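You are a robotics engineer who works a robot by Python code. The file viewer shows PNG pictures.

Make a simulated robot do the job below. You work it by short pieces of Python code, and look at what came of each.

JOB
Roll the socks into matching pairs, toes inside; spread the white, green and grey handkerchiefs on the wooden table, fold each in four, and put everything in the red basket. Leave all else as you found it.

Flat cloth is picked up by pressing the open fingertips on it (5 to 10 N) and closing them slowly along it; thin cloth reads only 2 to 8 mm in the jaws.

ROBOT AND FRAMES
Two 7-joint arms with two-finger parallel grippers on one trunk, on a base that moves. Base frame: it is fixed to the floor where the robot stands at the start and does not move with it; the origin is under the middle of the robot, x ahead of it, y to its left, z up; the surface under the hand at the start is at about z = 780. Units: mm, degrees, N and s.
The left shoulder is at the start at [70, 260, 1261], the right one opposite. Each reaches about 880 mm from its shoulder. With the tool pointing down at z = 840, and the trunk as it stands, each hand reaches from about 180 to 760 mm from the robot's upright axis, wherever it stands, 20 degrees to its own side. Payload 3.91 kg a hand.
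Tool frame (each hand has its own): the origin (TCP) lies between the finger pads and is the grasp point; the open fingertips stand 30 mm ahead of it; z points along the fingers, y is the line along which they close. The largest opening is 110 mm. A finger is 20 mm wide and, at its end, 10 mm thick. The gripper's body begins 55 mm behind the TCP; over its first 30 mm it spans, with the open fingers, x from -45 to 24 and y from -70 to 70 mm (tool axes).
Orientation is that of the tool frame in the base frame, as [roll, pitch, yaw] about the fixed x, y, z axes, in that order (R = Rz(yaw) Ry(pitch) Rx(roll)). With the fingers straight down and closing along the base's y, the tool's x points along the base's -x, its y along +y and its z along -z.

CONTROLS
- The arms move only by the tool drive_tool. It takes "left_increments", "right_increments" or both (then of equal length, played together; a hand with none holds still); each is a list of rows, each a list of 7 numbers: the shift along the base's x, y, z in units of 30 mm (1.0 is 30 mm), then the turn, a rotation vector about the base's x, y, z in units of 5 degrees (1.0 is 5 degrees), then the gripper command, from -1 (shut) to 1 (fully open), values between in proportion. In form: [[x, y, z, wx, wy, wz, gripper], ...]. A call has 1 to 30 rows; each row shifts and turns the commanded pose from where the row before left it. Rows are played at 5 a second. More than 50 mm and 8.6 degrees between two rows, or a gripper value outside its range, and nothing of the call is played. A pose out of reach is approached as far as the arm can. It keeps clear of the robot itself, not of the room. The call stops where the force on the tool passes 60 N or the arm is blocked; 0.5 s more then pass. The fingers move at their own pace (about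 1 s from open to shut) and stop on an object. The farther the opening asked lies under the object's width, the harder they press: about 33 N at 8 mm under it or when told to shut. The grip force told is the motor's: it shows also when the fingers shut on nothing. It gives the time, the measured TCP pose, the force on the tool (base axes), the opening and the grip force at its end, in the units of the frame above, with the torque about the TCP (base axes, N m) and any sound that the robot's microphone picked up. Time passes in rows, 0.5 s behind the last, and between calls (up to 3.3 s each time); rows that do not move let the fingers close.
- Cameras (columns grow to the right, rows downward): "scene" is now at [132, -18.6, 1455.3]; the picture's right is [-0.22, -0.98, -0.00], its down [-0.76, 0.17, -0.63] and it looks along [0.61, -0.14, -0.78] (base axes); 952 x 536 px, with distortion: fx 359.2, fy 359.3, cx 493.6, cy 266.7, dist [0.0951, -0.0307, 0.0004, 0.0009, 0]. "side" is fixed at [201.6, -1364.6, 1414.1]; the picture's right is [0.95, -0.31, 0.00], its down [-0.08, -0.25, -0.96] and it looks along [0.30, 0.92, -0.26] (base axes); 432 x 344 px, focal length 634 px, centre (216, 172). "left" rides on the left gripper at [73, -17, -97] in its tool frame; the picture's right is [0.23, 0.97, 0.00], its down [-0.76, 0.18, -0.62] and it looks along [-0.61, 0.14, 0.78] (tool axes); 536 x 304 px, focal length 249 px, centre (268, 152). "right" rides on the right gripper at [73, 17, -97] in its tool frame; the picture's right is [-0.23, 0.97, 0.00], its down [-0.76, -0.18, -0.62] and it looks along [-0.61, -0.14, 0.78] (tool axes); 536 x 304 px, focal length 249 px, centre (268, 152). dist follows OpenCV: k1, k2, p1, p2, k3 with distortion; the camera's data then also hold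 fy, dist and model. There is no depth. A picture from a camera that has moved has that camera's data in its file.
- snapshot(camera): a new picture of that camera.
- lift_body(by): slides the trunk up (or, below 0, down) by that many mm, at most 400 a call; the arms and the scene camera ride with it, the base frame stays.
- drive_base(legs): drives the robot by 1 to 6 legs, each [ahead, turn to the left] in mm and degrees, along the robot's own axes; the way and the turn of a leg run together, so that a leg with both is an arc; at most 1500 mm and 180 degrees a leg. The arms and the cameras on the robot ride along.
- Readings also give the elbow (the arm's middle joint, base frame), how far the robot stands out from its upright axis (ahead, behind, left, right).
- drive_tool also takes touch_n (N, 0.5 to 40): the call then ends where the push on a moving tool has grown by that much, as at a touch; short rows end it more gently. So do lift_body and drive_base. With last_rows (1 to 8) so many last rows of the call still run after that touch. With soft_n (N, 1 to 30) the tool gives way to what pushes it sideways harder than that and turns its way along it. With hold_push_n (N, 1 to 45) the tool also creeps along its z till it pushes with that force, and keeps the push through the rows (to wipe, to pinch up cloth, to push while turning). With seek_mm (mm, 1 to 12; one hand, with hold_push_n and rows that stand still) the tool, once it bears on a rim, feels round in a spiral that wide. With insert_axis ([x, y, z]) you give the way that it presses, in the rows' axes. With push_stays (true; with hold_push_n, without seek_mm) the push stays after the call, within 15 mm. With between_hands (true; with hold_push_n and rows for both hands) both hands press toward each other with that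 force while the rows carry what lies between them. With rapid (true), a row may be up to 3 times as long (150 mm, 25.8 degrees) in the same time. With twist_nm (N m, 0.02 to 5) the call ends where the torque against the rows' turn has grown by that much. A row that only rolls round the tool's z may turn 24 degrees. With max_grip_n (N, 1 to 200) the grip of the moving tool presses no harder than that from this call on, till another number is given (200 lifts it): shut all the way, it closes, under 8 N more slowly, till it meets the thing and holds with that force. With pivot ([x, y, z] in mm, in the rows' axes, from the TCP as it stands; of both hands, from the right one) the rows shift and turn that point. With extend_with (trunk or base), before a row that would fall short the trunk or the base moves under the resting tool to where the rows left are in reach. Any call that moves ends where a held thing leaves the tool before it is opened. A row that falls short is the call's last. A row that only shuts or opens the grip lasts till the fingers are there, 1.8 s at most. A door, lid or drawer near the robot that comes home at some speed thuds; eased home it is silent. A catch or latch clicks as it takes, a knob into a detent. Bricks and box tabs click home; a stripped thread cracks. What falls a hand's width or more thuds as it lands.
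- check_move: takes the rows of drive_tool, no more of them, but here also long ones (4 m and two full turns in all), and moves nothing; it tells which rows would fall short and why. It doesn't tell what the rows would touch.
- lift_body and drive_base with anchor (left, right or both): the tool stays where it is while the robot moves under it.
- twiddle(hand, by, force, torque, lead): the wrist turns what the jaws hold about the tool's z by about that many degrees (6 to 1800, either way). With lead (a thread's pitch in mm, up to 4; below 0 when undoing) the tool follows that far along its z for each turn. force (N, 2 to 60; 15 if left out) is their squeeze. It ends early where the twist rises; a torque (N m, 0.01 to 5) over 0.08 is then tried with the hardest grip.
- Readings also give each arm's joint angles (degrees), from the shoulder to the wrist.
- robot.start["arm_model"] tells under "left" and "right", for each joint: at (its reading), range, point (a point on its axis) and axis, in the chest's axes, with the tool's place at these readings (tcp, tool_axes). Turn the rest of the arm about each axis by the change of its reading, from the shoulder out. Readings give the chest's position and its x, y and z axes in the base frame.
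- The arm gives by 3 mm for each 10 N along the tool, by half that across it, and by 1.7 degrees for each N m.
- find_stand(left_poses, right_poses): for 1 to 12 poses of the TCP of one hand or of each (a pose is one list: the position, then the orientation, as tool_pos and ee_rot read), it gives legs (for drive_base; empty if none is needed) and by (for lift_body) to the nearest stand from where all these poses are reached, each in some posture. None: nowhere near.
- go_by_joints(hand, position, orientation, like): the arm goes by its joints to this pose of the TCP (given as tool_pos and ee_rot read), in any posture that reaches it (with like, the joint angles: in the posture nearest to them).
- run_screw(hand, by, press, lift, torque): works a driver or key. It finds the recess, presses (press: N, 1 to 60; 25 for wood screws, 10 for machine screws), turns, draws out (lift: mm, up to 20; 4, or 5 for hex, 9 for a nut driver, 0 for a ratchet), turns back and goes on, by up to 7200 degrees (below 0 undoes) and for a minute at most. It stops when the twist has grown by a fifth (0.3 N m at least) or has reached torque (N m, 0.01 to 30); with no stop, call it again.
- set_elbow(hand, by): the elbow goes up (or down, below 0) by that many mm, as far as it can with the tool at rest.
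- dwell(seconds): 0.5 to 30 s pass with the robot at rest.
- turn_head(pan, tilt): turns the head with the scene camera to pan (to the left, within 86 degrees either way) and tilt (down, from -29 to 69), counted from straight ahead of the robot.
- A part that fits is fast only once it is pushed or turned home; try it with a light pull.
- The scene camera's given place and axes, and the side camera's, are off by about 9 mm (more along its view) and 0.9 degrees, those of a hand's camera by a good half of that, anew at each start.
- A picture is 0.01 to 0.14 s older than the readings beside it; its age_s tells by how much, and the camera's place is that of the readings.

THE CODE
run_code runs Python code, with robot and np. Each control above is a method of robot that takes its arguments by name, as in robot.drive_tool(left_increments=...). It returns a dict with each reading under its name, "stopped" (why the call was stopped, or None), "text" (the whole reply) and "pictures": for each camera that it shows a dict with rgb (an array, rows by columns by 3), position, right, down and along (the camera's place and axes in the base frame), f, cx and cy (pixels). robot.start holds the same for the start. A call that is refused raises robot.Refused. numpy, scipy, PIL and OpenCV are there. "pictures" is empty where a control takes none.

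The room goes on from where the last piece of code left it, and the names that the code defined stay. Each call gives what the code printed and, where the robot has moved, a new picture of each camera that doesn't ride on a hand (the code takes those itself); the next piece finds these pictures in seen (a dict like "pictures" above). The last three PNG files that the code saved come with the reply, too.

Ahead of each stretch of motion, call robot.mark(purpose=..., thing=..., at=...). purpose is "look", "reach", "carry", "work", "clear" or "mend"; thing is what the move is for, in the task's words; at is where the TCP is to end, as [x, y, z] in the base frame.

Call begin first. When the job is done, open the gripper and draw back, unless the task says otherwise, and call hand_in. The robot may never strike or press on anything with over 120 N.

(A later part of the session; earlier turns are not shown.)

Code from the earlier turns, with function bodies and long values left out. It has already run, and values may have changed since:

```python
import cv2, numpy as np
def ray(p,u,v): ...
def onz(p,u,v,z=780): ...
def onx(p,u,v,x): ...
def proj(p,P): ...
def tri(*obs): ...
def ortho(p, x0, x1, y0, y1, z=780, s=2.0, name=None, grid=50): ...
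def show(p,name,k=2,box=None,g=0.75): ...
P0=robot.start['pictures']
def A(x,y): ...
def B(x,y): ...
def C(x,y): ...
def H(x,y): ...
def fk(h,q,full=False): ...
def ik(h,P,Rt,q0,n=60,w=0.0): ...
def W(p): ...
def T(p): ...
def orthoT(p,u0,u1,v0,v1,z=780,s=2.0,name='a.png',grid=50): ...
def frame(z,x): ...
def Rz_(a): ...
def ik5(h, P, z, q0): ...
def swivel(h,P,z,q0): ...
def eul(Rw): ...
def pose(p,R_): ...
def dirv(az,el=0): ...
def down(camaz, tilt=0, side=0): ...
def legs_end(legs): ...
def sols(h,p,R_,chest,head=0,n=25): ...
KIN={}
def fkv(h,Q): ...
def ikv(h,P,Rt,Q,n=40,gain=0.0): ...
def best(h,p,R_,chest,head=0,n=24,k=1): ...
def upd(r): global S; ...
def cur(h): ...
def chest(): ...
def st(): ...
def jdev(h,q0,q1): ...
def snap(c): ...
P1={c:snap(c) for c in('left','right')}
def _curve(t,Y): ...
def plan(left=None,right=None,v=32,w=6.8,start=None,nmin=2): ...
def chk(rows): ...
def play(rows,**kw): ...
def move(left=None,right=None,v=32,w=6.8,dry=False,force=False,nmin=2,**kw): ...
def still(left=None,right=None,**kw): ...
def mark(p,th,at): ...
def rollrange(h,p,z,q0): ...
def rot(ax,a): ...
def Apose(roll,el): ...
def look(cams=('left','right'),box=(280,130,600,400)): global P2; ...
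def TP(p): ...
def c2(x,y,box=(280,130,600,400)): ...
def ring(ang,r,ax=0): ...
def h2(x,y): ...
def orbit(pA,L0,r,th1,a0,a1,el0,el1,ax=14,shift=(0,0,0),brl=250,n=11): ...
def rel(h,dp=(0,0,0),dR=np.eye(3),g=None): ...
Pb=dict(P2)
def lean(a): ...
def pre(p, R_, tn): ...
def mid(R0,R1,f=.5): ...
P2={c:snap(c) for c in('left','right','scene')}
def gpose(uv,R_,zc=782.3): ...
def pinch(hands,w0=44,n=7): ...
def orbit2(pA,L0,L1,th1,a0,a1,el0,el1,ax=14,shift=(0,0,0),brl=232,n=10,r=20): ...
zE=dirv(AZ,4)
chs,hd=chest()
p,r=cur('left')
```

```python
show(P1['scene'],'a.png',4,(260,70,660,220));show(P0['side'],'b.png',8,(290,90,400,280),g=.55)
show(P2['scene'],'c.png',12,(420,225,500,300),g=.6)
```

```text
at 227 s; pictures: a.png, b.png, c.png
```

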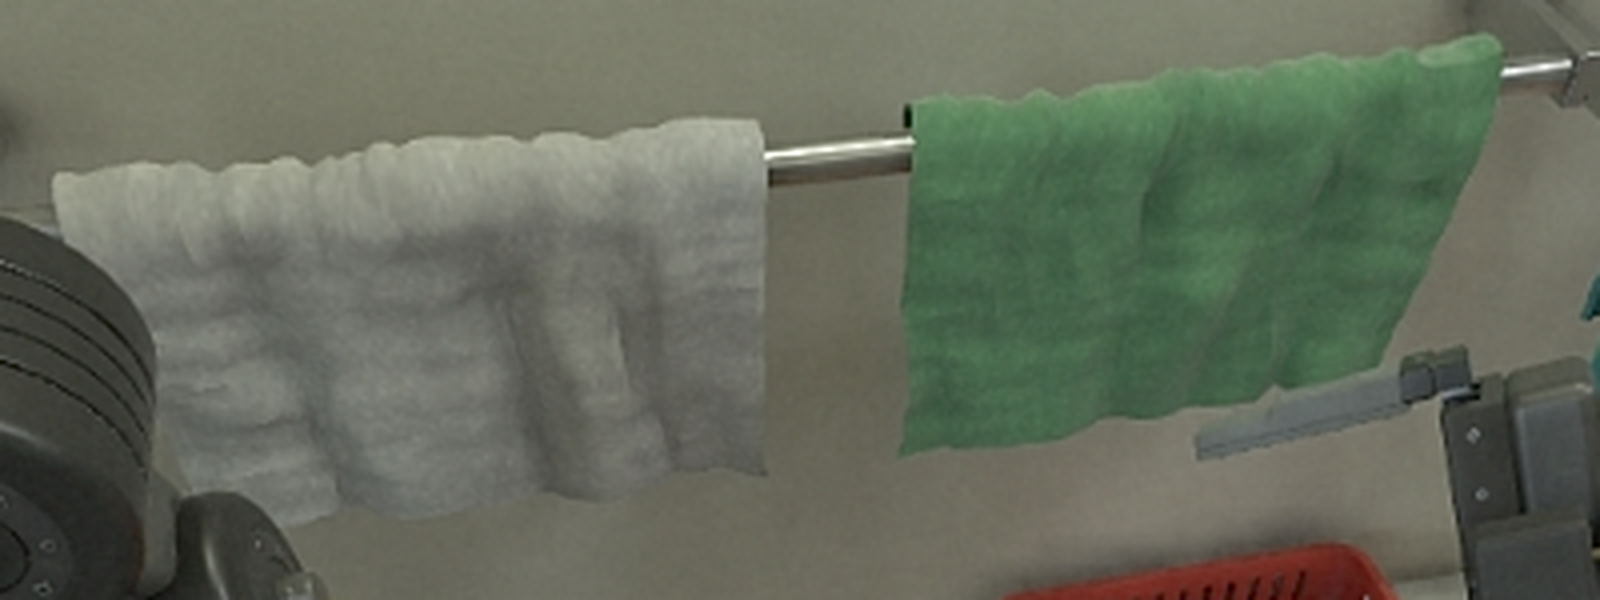

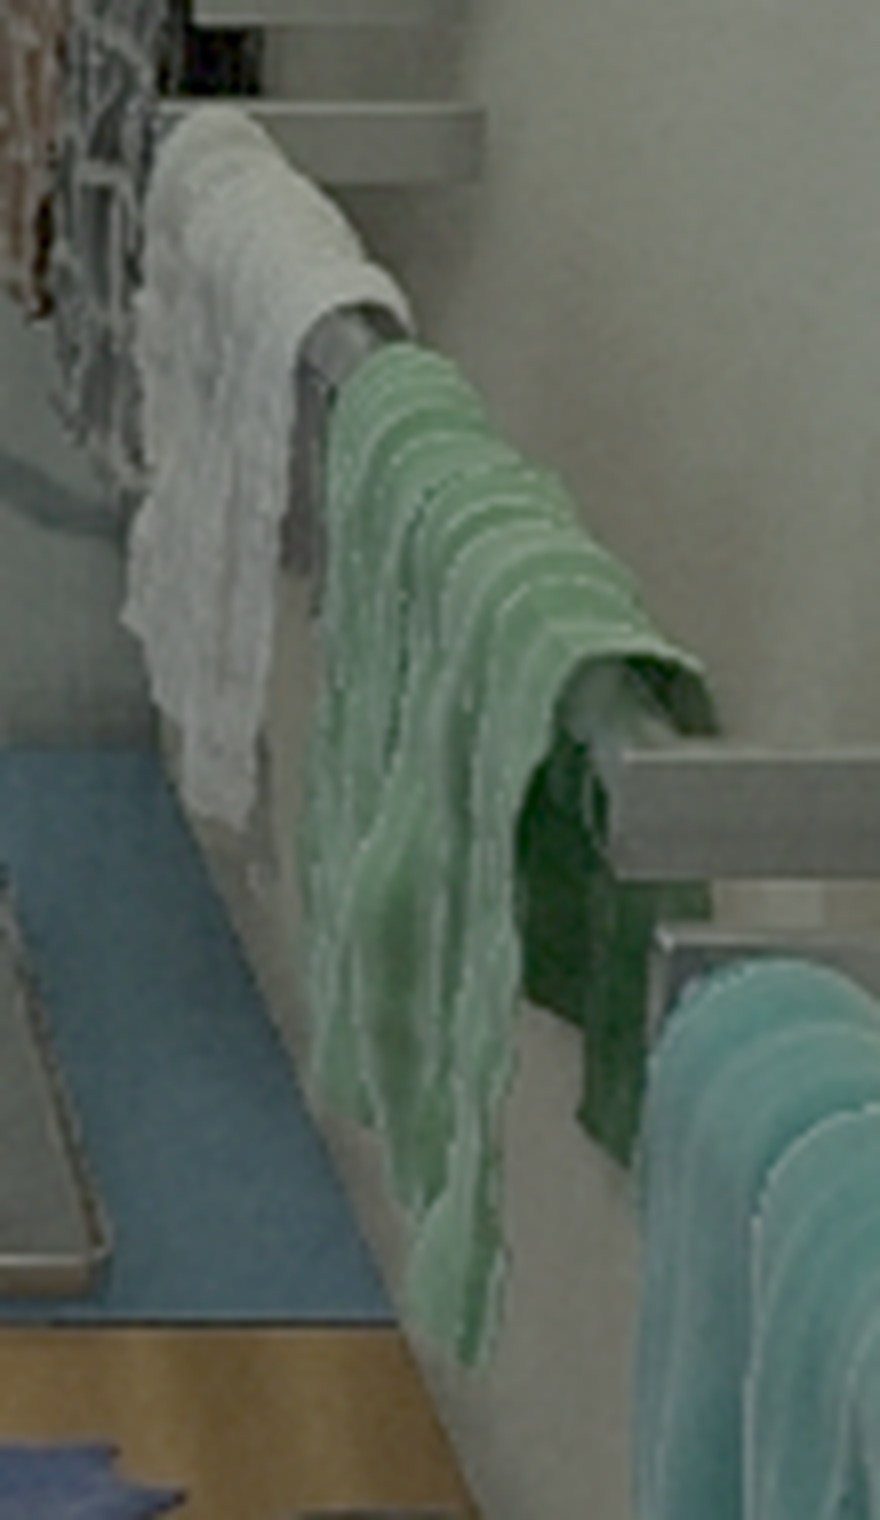

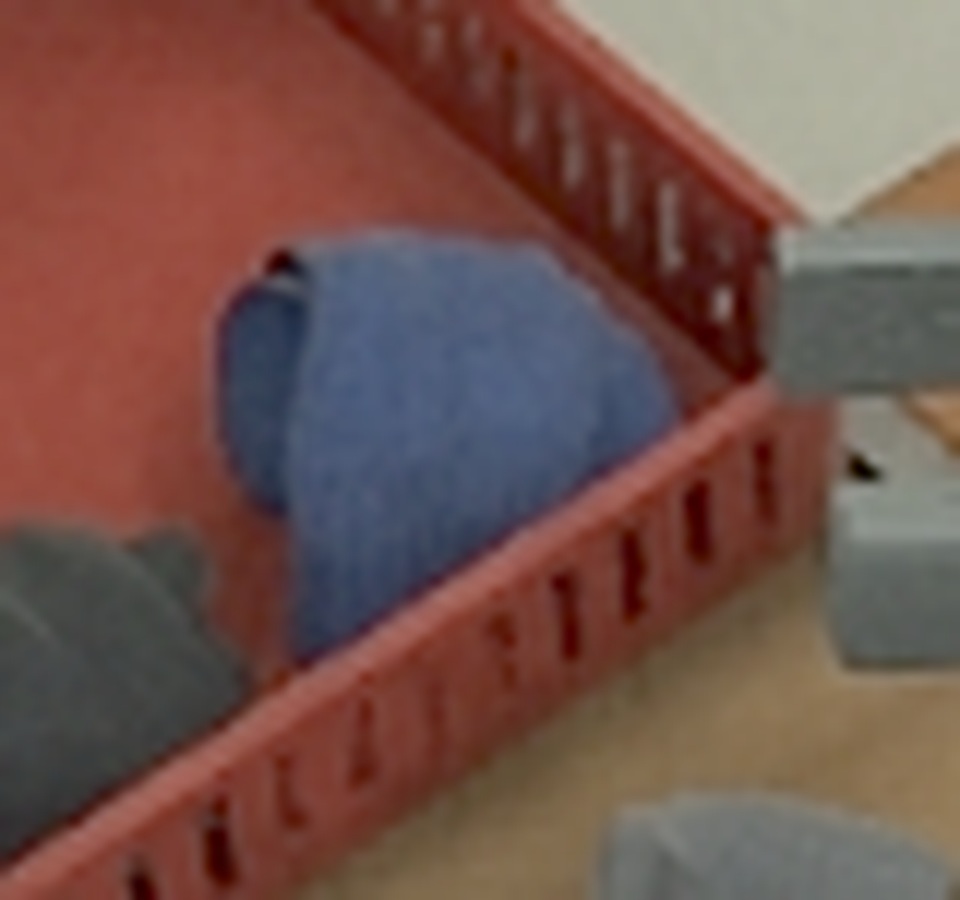

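```python
st()
look(cams=('left','right'),box=(200,0,760,400))
```

```text
t 227.0 stopped None chest [ 153.   26. 1259.] -28.4
  left [ 710.2 -208.7  939.6] z [ 0.01 -0.18 -0.98] x [-0.04 -0.98  0.18] F [0. 0. 0.] open 48.7 grip 0.1 q [94, 8, -111, 76, -61, 6, -84] elb [ 682.   63. 1273.]
  right [ 490.4 -280.9 1070.5] z [0.54 0.84 0.07] x [ 0.14 -0.17  0.98] F [-1.2 -0.9 -0.9] open 39.7 grip 0.1 q [53, 56, -80, 118, 0, 26, -107] elb [ 122. -589. 1120.]
at 227 s; pictures: a.png, b.png, c.png
```

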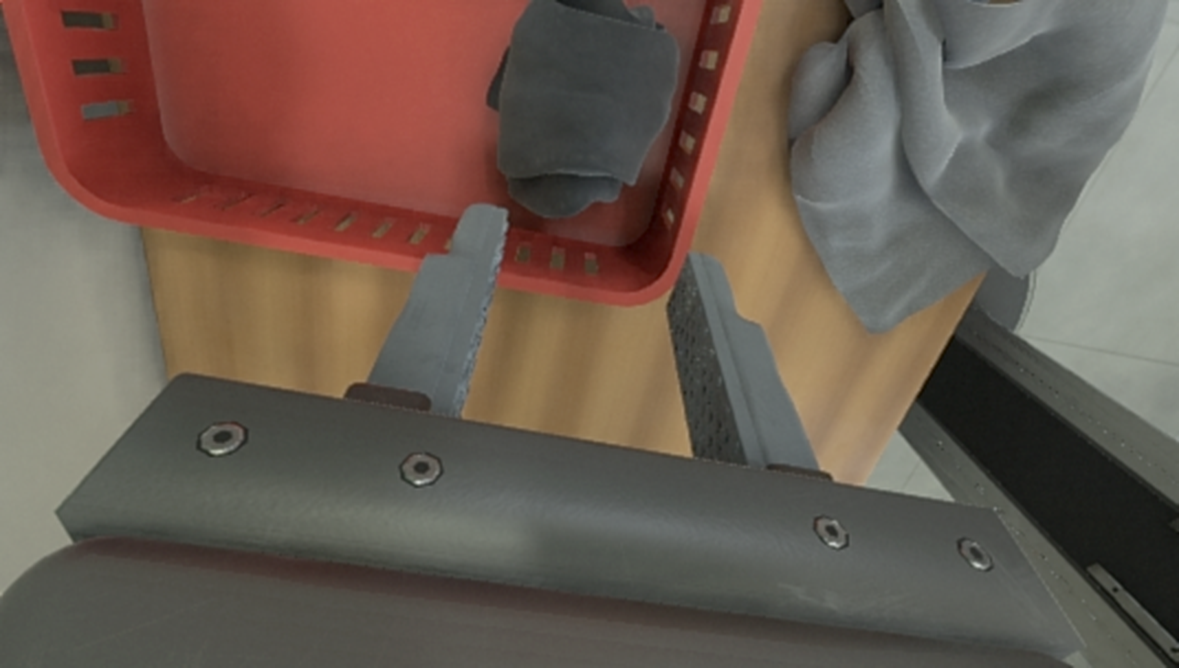

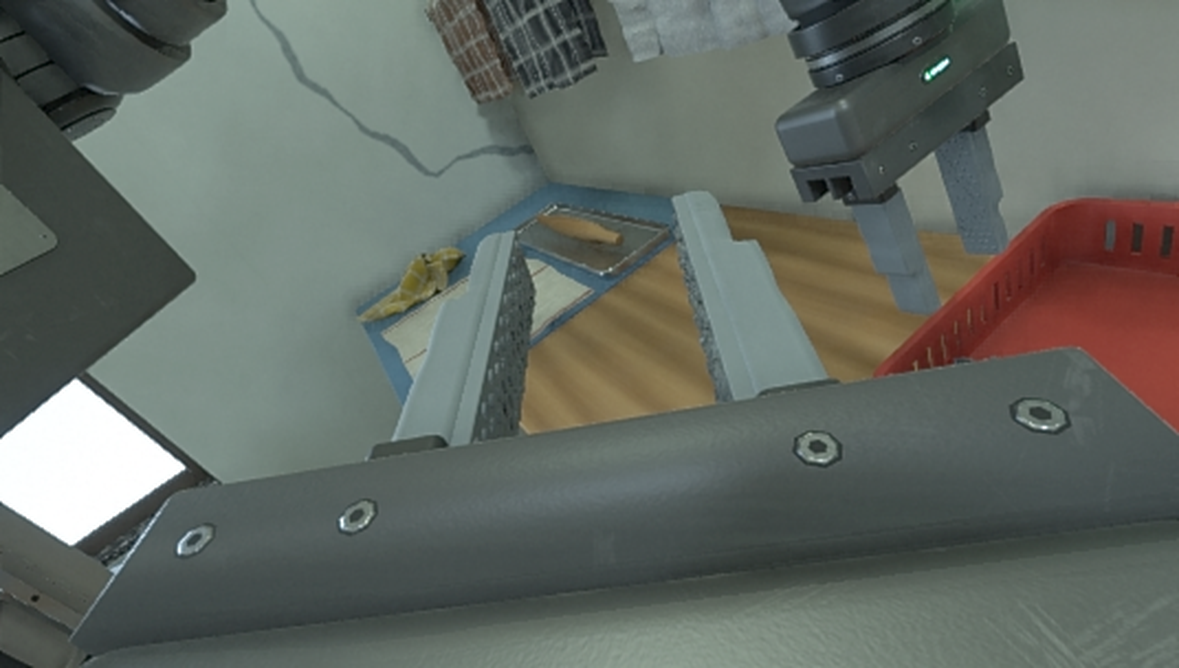

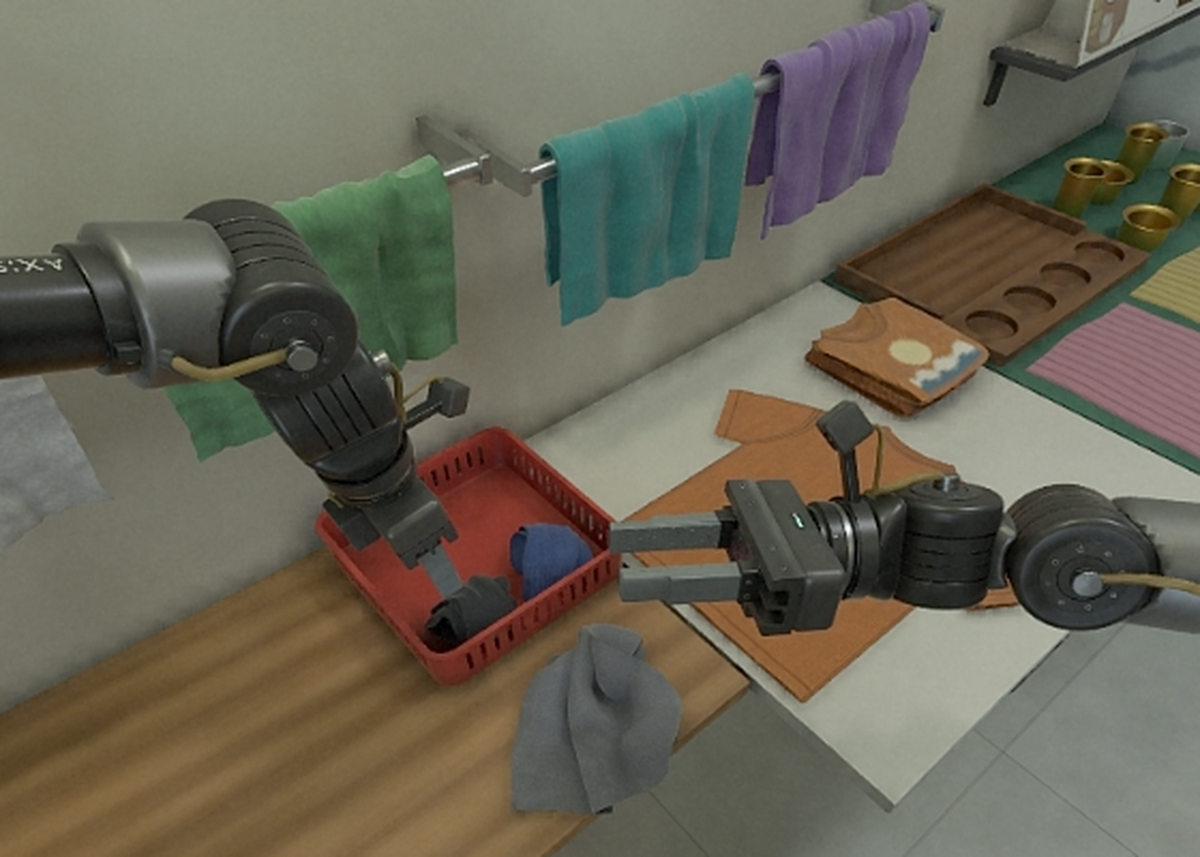

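```python
show(P2['side'],'a.png',3)
show(P0['scene'],'b.png',1.5)
print(P0.keys(),P1.keys(),type(Pb))
```

```text
dict_keys(['scene', 'right', 'left', 'side']) dict_keys(['left', 'right', 'scene', 'side']) <class 'dict'>
at 227 s; pictures: a.png, b.png
```

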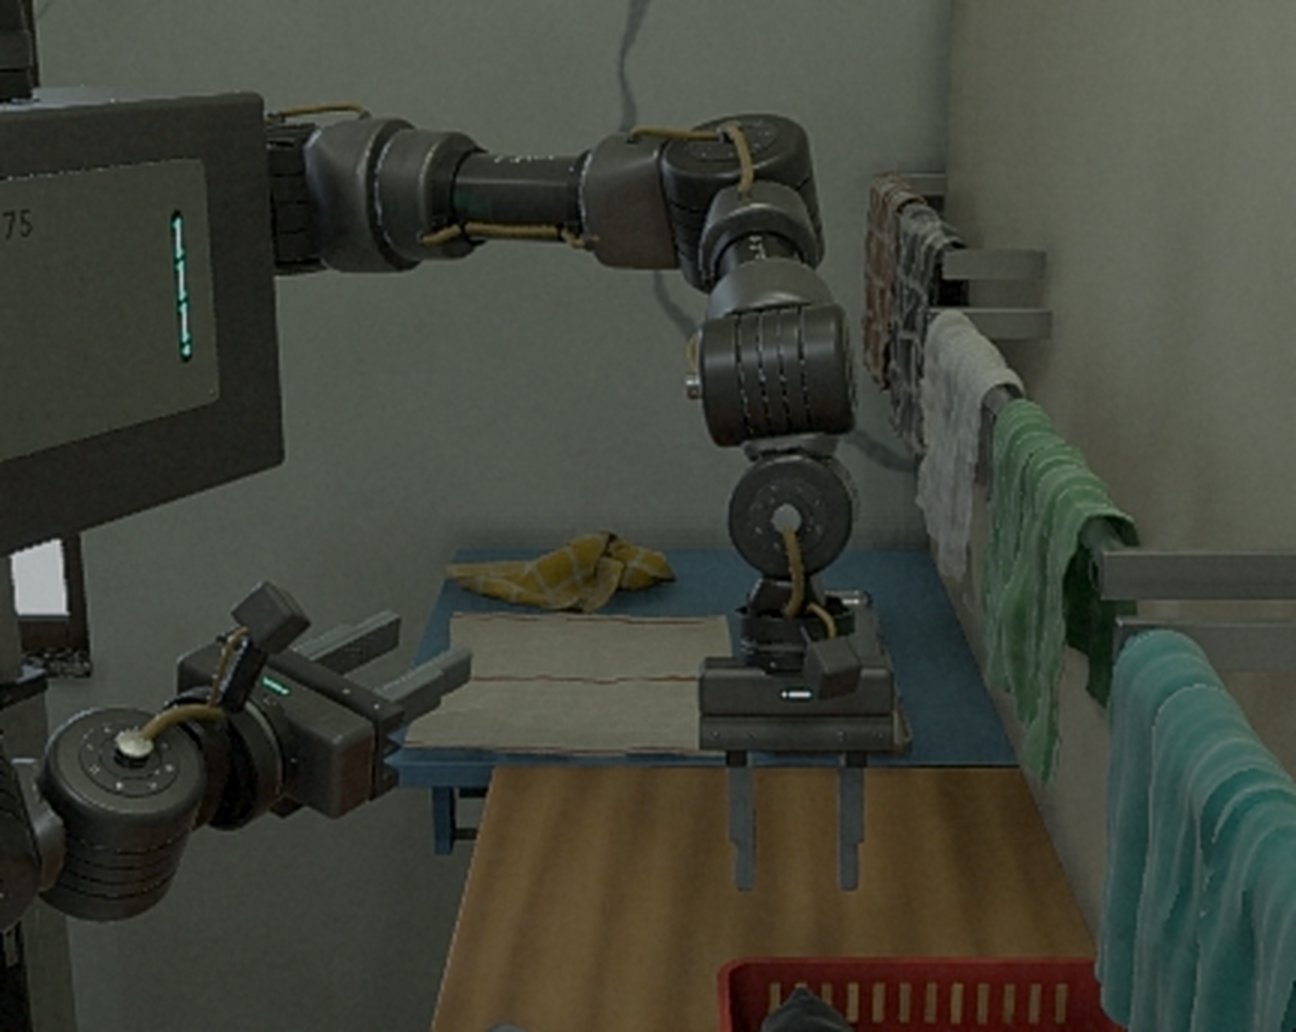

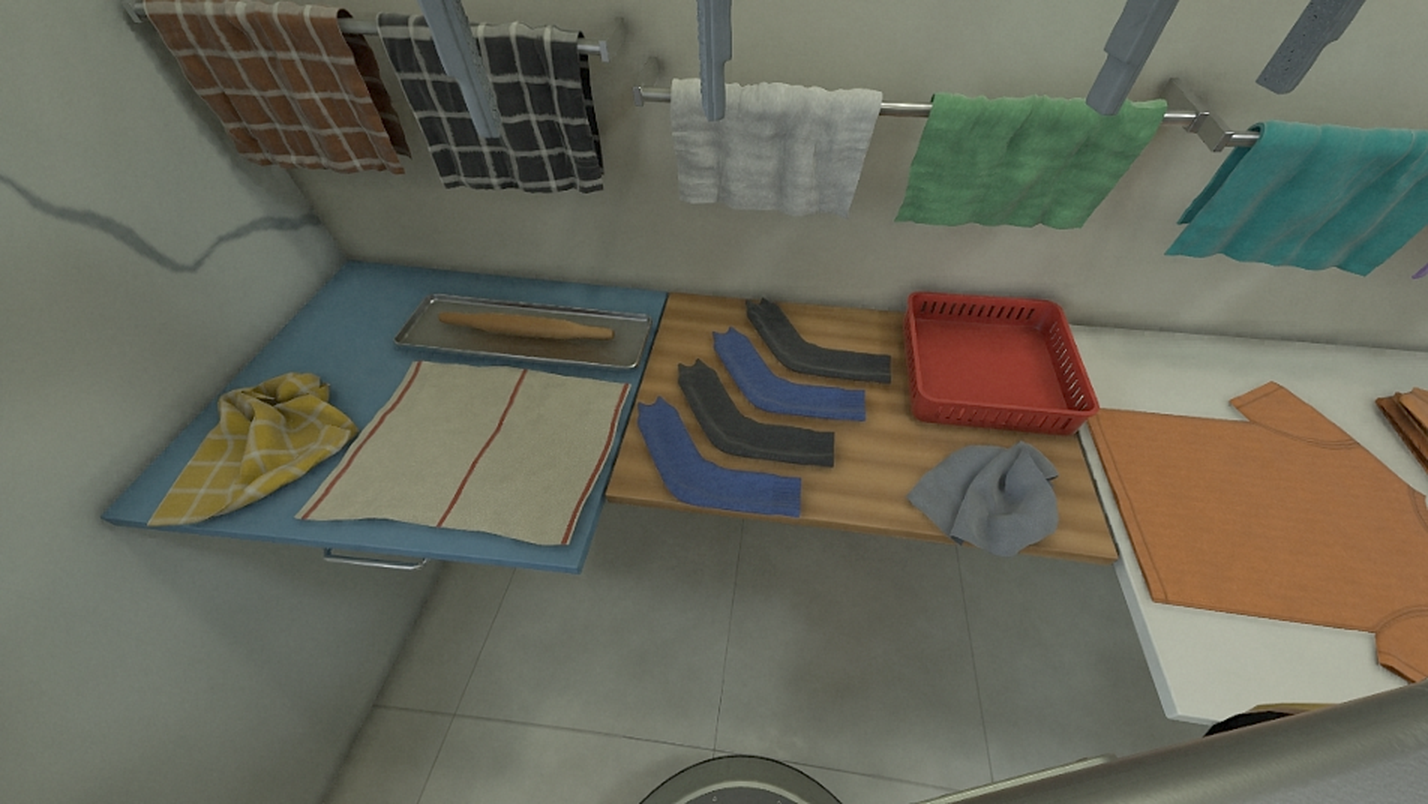

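```python
box=(200,0,760,400)
sc=TP(P2['scene']);s0=TP(P0['scene']);sd=TP(P2['side'])
f15=lambda x,y:((x+.5)/1.5-.5,(y+.5)/1.5-.5);f3=lambda x,y:((x+.5)/3-.5,(y+.5)/3-.5)
print(tri((sc,*c2(201,460,box)),(s0,*f15(895,220))), tri((sc,*c2(457,343,box)),(s0,*f15(1081,229)),(sd,*f3(1047,780))))
print(onx(sc,*c2(201,460,box),835),onx(sc,*c2(457,343,box),835))
UP=np.array([0,0,1.])
RLg=frame(dirv(-38),UP);RRg=frame(dirv(38),UP)
tipL=np.array([840,-138,1035.]);tipR=np.array([832,-325,1048.])
pl=tipL-30*RLg[:,2];pr=tipR-30*RRg[:,2]
ch,hd=chest()
print(best('left',pl,RLg,ch,hd),best('right',pr,RRg,ch,hd))
for a in (20,45,70,90):
    d=np.array([-240,0,90.])
    print(a,best('left',pl+d,rot([0,1,0],a)@RLg,ch,hd),best('right',pr+d,rot([0,1,0],a)@RRg,ch,hd))
pL0,RL0=cur('left');pR0,RR0=cur('right')
L=[((705,-140,1000),mid(RL0,RLg),60),(pl-75*RLg[:,2],RLg,68)]
R=[((600,-350,1058),mid(RR0,RRg),55),(pr-75*RRg[:,2],RRg,68)]
rows,tr=move(left=L,right=R,dry=True)
```

```text
(array([ 840.59597198, -102.08257978, 1010.11948802]), [3.3, 3.3]) (array([ 820.78862483, -333.30988277, 1030.11463602]), [0.9, 9.0, 8.5])
[ 835.          -99.28262615 1017.40627599] [ 835.         -339.38361378 1019.74138999]
(30, [48, 37, -83, 106, 50, -40, -142]) (39, [68, 17, -85, 52, 4, 33, -108])
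20 (-4, [75, 23, -96, 148, -5, -114, -70]) (26, [57, 50, -49, 117, -39, 2, -90])
45 (-3, [40, 11, -51, 147, 12, -118, -118]) (31, [90, 49, -84, 112, -40, 13, -64])
70 (1, [130, 18, -122, 142, -42, -31, 46]) (39, [108, 39, -104, 100, -44, 33, -48])
90 (9, [118, 33, -109, 135, -42, -11, 40]) (33, [113, 28, -114, 87, -50, 52, -44])
rows 14 every row is in reach
at 227 s; pictures: scene, side
```

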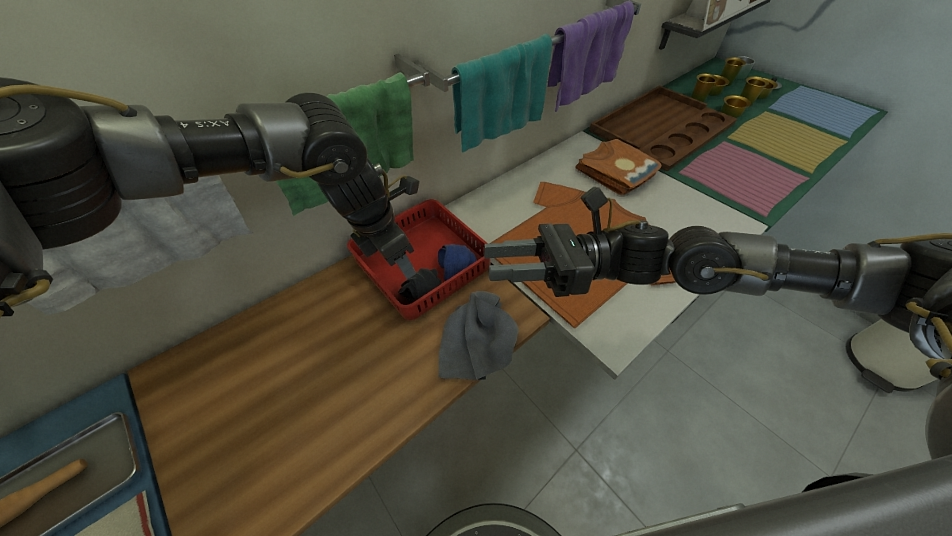

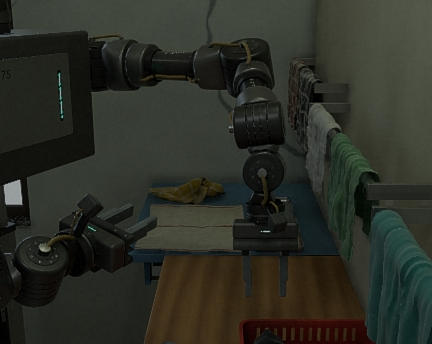

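```python
Ry=lambda a:rot([0,1,0],a)
for hdg in (-28.4,0):
  print('heading',hdg)
  for d,a in (((0,0,0),0),((-60,0,10),25),((-120,0,30),50),((-170,0,55),75),((-210,0,80),90),((-210,-40,80),90),((-200,0,110),90)):
    d=np.array(d,float)
    print(d,a,best('left',pl+d,Ry(a)@RLg,ch,hdg),best('right',pr+d,Ry(a)@RRg,ch,hdg))
print(KIN['left'][6:])
```

```text
heading -28.4
[0. 0. 0.] 0 (30, [48, 37, -82, 106, 49, -40, -142]) (39, [69, 17, -87, 52, 6, 33, -107])
[-60.   0.  10.] 25 (21, [74, 42, -104, 122, 19, -68, -86]) (50, [77, 28, -86, 74, -19, 18, -93])
[-120.    0.   30.] 50 (14, [96, 34, -100, 129, -60, -50, 8]) (48, [91, 31, -96, 82, -35, 23, -70])
[-170.    0.   55.] 75 (14, [98, 37, -91, 130, -62, -23, 23]) (38, [104, 26, -108, 80, -45, 41, -53])
[-210.    0.   80.] 90 (13, [101, 38, -88, 130, -59, -9, 32]) (31, [111, 23, -114, 79, -52, 54, -48])
[-210.  -40.   80.] 90 (19, [106, 31, -98, 125, -51, -9, 33]) (26, [112, 23, -120, 73, -52, 60, -54])
[-200.    0.  110.] 90 (15, [110, 38, -96, 128, -53, -3, 33]) (30, [114, 21, -116, 75, -52, 59, -47])
heading 0
[0. 0. 0.] 0 (26, [61, 3, -94, 76, 29, -29, -121]) (54, [47, 63, -68, 89, 12, 17, -109])
[-60.   0.  10.] 25 (30, [70, 8, -89, 95, -7, -49, -82]) (40, [26, 61, -19, 103, -39, 4, -99])
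[-120.    0.   30.] 50 (27, [85, 5, -88, 100, -47, -38, -27]) (33, [53, 74, -45, 110, -51, 10, -69])
[-170.    0.   55.] 75 (26, [95, 4, -89, 99, -54, -12, -2]) (29, [-35, 117, 21, 111, -26, 32, -41])
[-210.    0.   80.] 90 (26, [103, 4, -95, 101, -46, 5, 13]) (29, [-33, 118, 25, 111, -39, 45, -35])
[-210.  -40.   80.] 90 (20, [102, -2, -93, 94, -48, 5, 12]) (28, [-29, 118, 18, 106, -40, 50, -42])
[-200.    0.  110.] 90 (26, [106, 4, -93, 98, -47, 9, 13]) (26, [-31, 120, 26, 108, -40, 49, -34])
(array([ -66.,  -23., -147.,    2.,  -84., -115., -172.]), array([170., 147., 147., 144.,  84., 115., 172.]))
at 227 s; pictures: none, as the robot has not moved
```

```python
tipL=np.array([842,-133,1033.]);pl=tipL-30*RLg[:,2]
mark('reach','green handkerchief',pl)
L=[((705,-140,1000),mid(RL0,RLg),60),(pl-75*RLg[:,2],RLg,68)]
R=[((610,-360,1058),mid(RR0,RRg),55),(pr-75*RRg[:,2],RRg,68)]
move(left=L,right=R);st();look(box=(200,0,600,300))
```

```text
> left joints allow a turn about the tool's z of: [10.0, -330.0]
  > right joints allow a turn about the tool's z of: [360.0, -100.0]
t 230.4 stopped None chest [ 152.   26. 1259.] -28.4
  left [ 759.   -68.1 1032.9] z [ 0.79 -0.62 -0.  ] x [ 0. -0.  1.] F [-0.5 -0.2 -0.7] open 66.7 grip 0.1 q [43, 42, -87, 120, 65, -40, -156] elb [ 628.  324. 1038.]
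  right [ 748.3 -388.7 1048.3] z [0.79 0.62 0.  ] x [-0.  0.  1.] F [-1.2 -1.  -0.7] open 67.6 grip 0.0 q [64, 28, -78, 66, -2, 31, -113] elb [ 295. -521. 1115.]
at 230 s; pictures: scene, side, a.png, b.png, c.png
```

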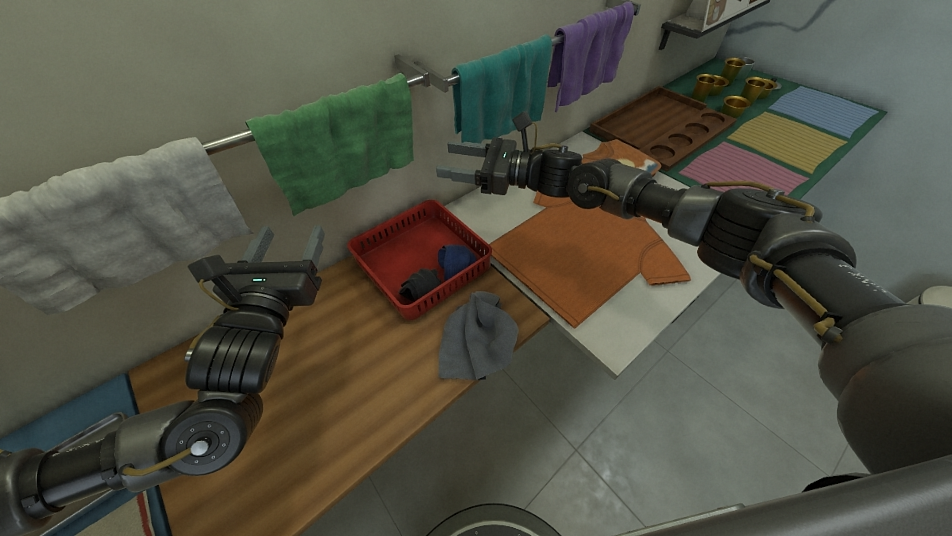

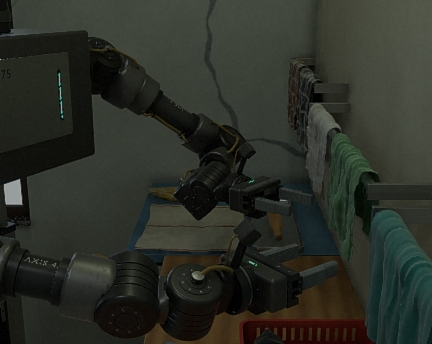

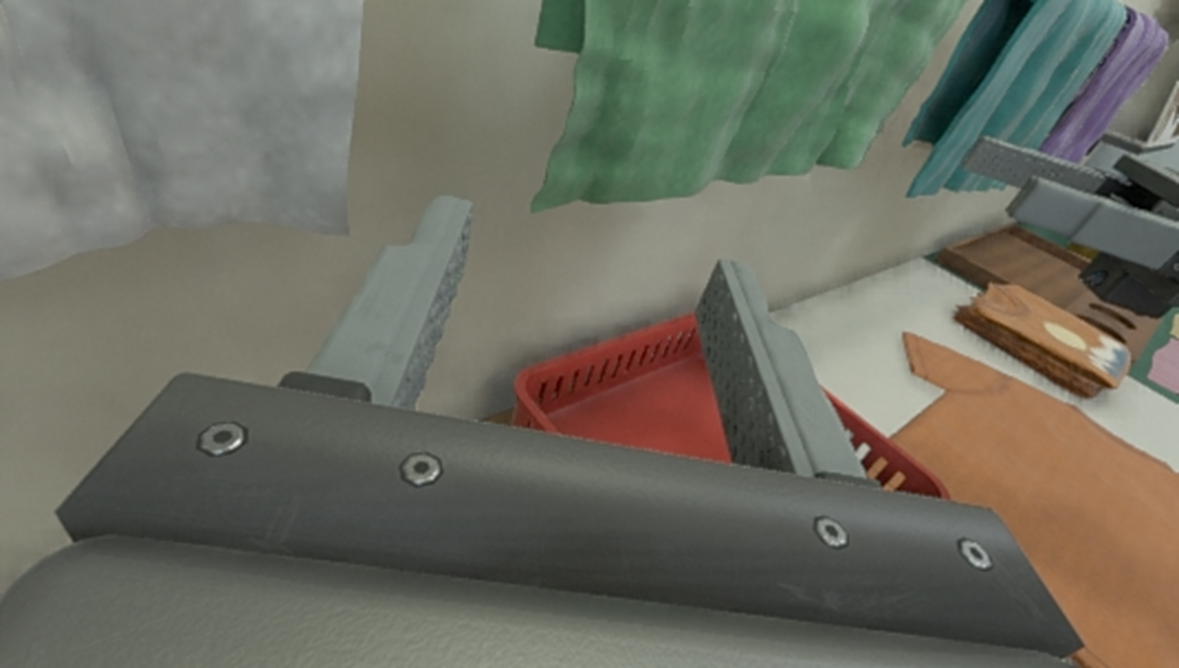

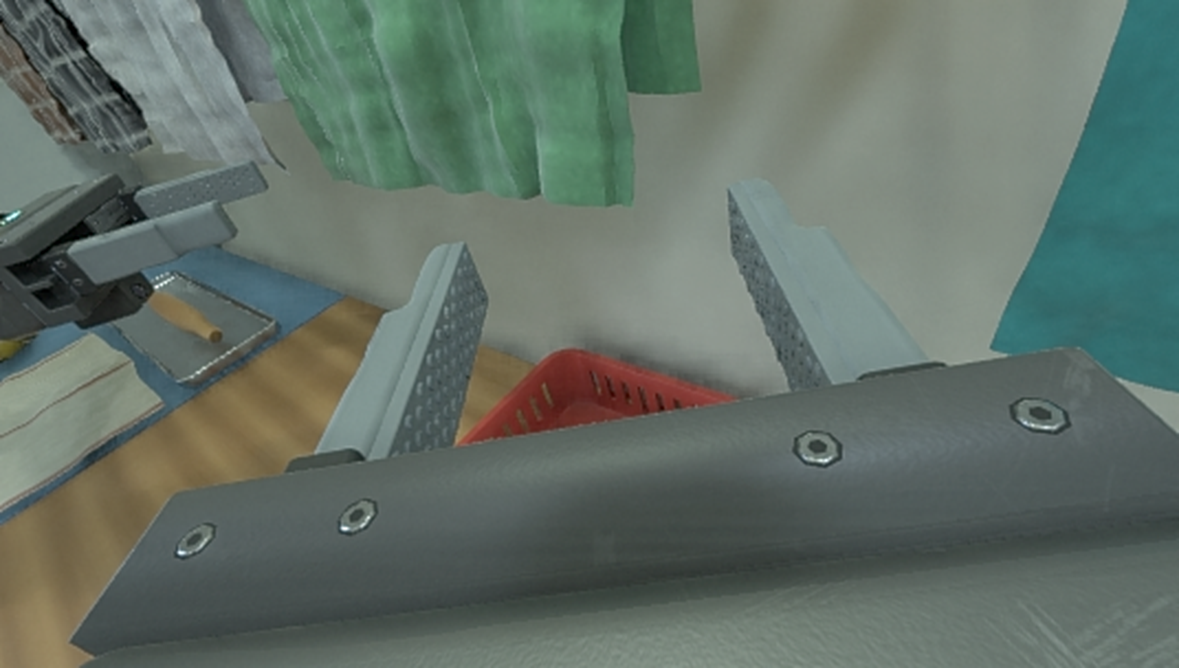

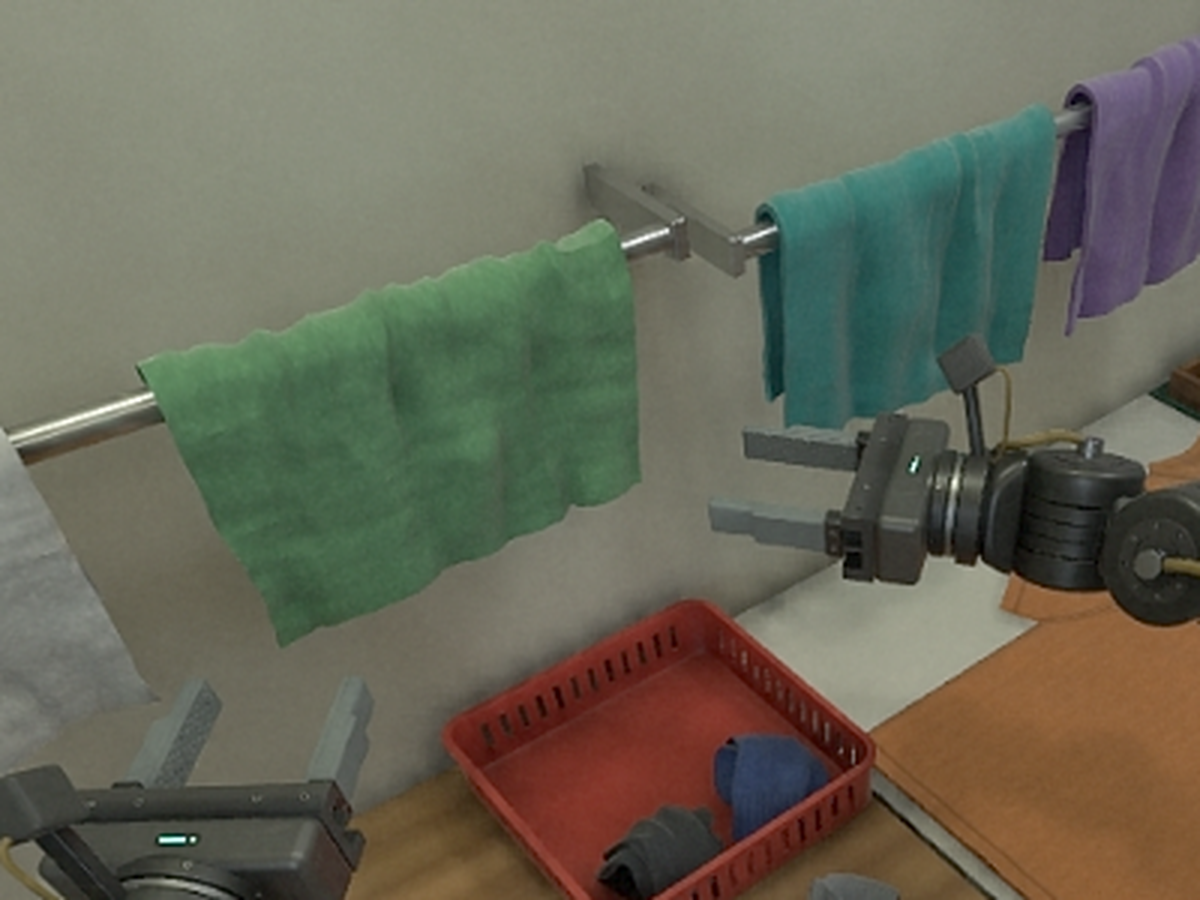

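```python
box=(200,0,600,300)
l,r,sc=TP(P2['left']),TP(P2['right']),TP(P2['scene'])
print('LL',tri((l,*h2(531,211)),(r,*h2(331,176))),tri((l,*h2(531,211)),(sc,*c2(281,647,box))),tri((l,*h2(531,211)),(r,*h2(331,176)),(sc,*c2(281,647,box))))
print('LR',tri((l,*h2(858,167)),(r,*h2(633,205))),tri((r,*h2(633,205)),(sc,*c2(641,482,box))))
print('white LR',tri((l,*h2(348,234)),(r,*h2(286,169))),tri((l,*h2(348,234)),(sc,*c2(159,700,box))))
print('bulge',tri((l,*h2(820,165)),(r,*h2(545,202))))
for x,y in((548,180),(563,135),(575,90)):print(onx(l,*h2(x,y),840))
for x,y in((635,170),(632,120),(622,60)):print(onx(r,*h2(x,y),835))
```

```text
LL (array([ 827.68062725,  -99.6760784 , 1023.31603351]), [1.2, 1.2]) (array([ 824.21927068,  -97.29846944, 1024.44397421]), [0.4, 0.4]) (array([ 827.48623531,  -98.50346495, 1023.10403486]), [1.4, 1.6, 1.2])
LR (array([ 831.42195295, -335.86272386, 1024.65396954]), [4.0, 4.0]) (array([ 830.29138144, -336.84164404, 1026.50113449]), [3.0, 3.0])
white LR (array([ 825.82514196,  -39.29230085, 1024.8424498 ]), [1.2, 1.2]) (array([ 810.99619095,  -34.12077104, 1033.89741042]), [1.1, 1.1])
bulge (array([ 830.40542168, -289.941917  , 1025.39662284]), [0.4, 0.4])
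[ 840.         -114.85824541 1025.90816361]
[ 840.         -117.58529161 1042.37194504]
[ 840.         -118.82620787 1057.46974404]
[ 835.         -338.82060763 1041.96306953]
[ 835.         -341.55548467 1060.57631324]
[ 835.         -341.85927691 1080.14248075]
at 230 s; pictures: none, as the robot has not moved
```

```python
tipL=np.array([838,-130,1037.]);tipR=np.array([838,-315,1038.])
pl=tipL-30*RLg[:,2];pr=tipR-30*RRg[:,2]
mark('reach','green handkerchief',pl)
move(left=[(pl,RLg,62)],right=[(pr,RRg,62)],v=22)
still(left=[45,30,15,0,0],right=[45,30,15,0,0]);st();look(box=(200,0,600,300))
```

```text
> left joints allow a turn about the tool's z of: [40.0, -350.0]
  > right joints allow a turn about the tool's z of: [360.0, -130.0]
  > left joints allow a turn about the tool's z of: [40.0, -350.0]
  > right joints allow a turn about the tool's z of: [360.0, -130.0]
t 235.0 stopped None chest [ 153.   26. 1259.] -28.4
  left [ 815.1 -112.  1036.9] z [ 0.79 -0.62 -0.  ] x [0. 0. 1.] F [-0.4 -0.  -0.6] open 1.9 grip 32.3 q [50, 39, -87, 107, 52, -41, -140] elb [ 653.  293. 1060.]
  right [ 815.3 -333.8 1037.7] z [0.79 0.62 0.  ] x [ 0. -0.  1.] F [-1.3 -0.8 -0.9] open 2.2 grip 33.5 q [66, 14, -79, 49, -2, 34, -114] elb [ 364. -456. 1113.]
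at 235 s; pictures: scene, side, a.png, b.png, c.png
```

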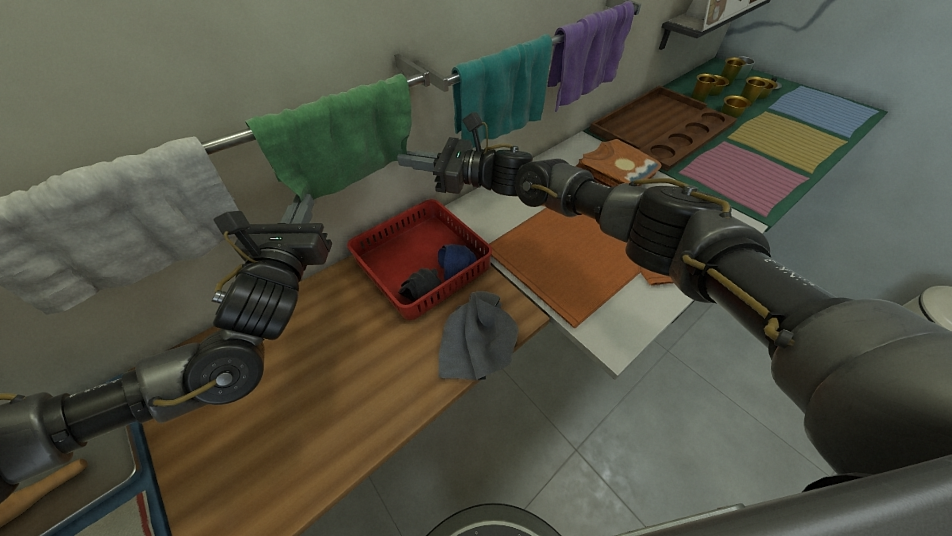

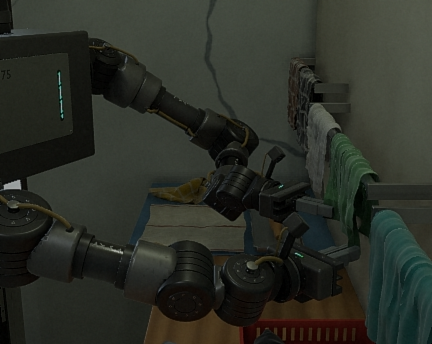

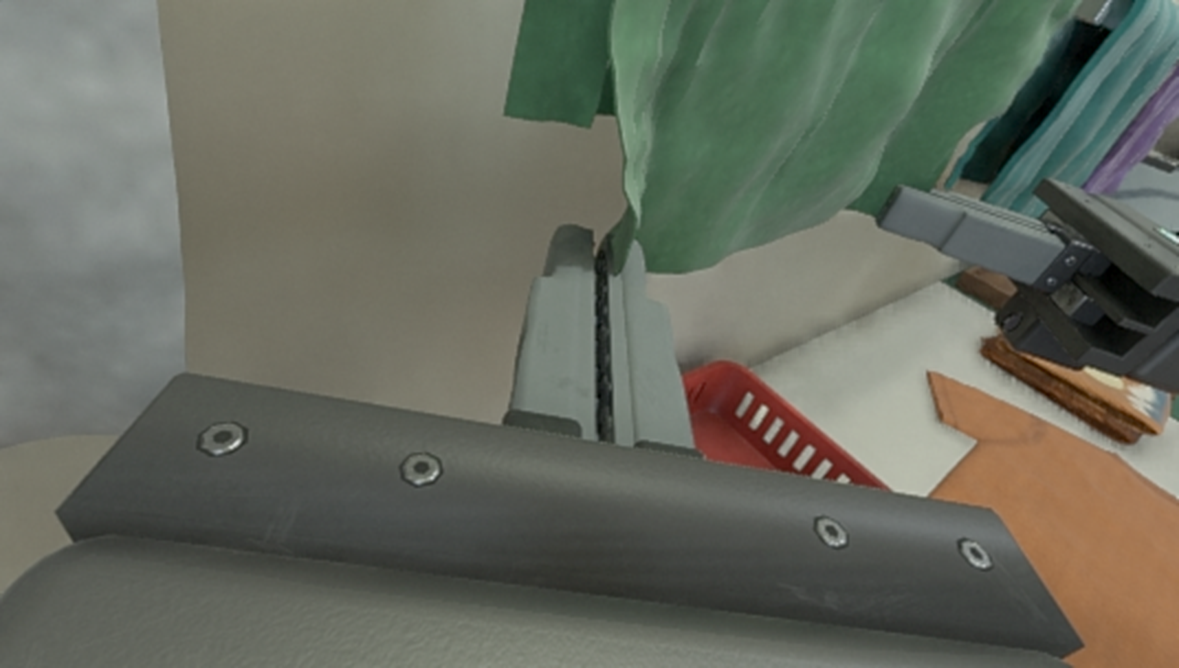

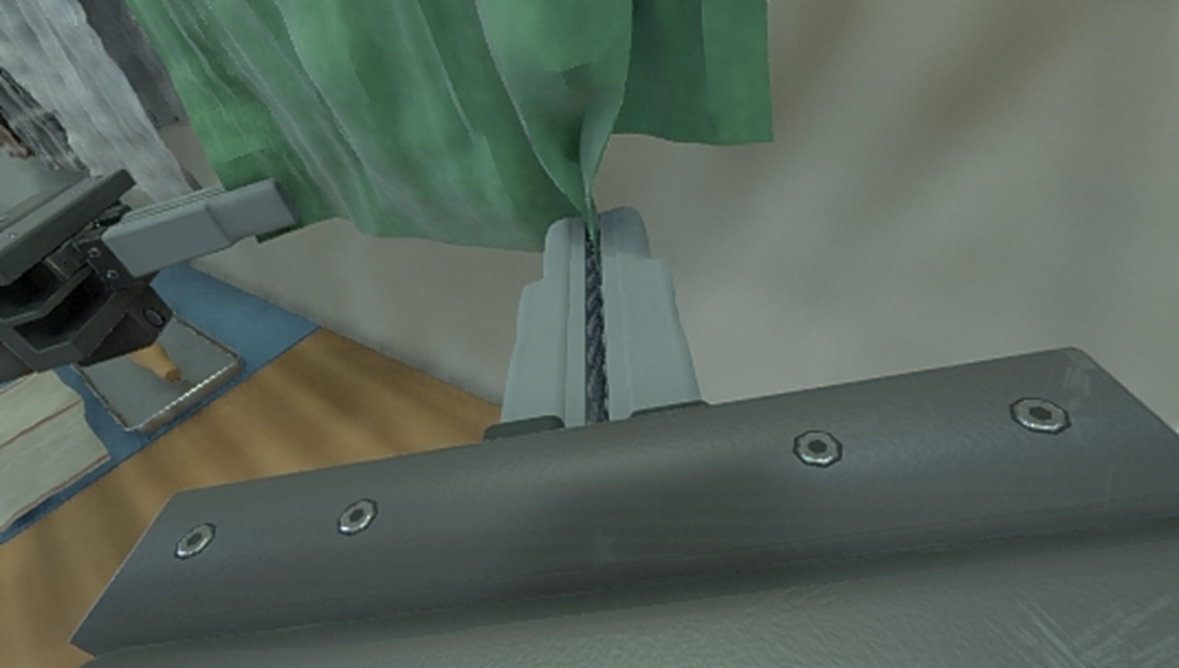

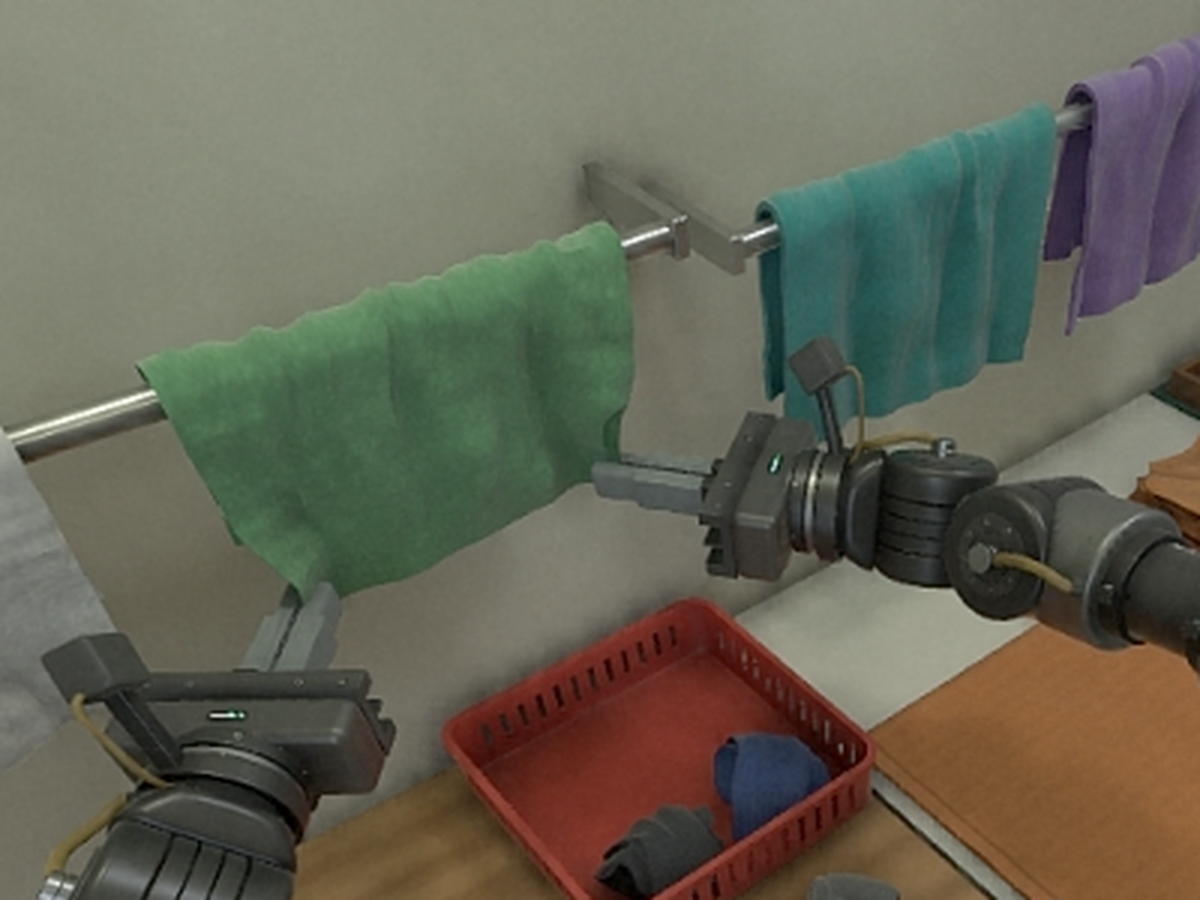

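```python
def tp(tip,R_,g=None):return (np.array(tip,float)-30*R_[:,2],R_,g)
path=[(780,1050,22,5),(720,1068,48,10),(660,1090,72,13),(595,1112,90,13)]
L=[tp((u,-130+s-(838-u)*0.05,z),Ry(a)@RLg,0) for u,z,a,s in path]
R=[tp((u,-315-s-(838-u)*0.05,z),Ry(a)@RRg,0) for u,z,a,s in path]
mark('carry','green handkerchief',L[-1][0])
move(left=L,right=R,v=22,w=6.5);st();look(box=(200,0,600,400))
```

```text
> left joints allow a turn about the tool's z of: [210.0, -130.0]
  > right joints allow a turn about the tool's z of: [240.0, -150.0]
t 238.8 stopped None chest [ 153.   26. 1259.] -28.4
  left [ 594.7 -112.5 1136.4] z [ 0.01 -0.62 -0.79] x [1.   0.   0.01] F [-0.3 -7.9 -0.3] open 1.9 grip 33.4 q [100, 37, -81, 133, -65, -7, 37] elb [ 711.  252. 1319.]
  right [ 594.7 -356.5 1136.3] z [-0.    0.62 -0.79] x [ 1. -0. -0.] F [-0.9  7.2 -0.7] open 2.2 grip 32.7 q [106, 24, -103, 73, -69, 51, -59] elb [ 335. -511. 1354.]
at 239 s; pictures: scene, side, a.png, b.png, c.png
```

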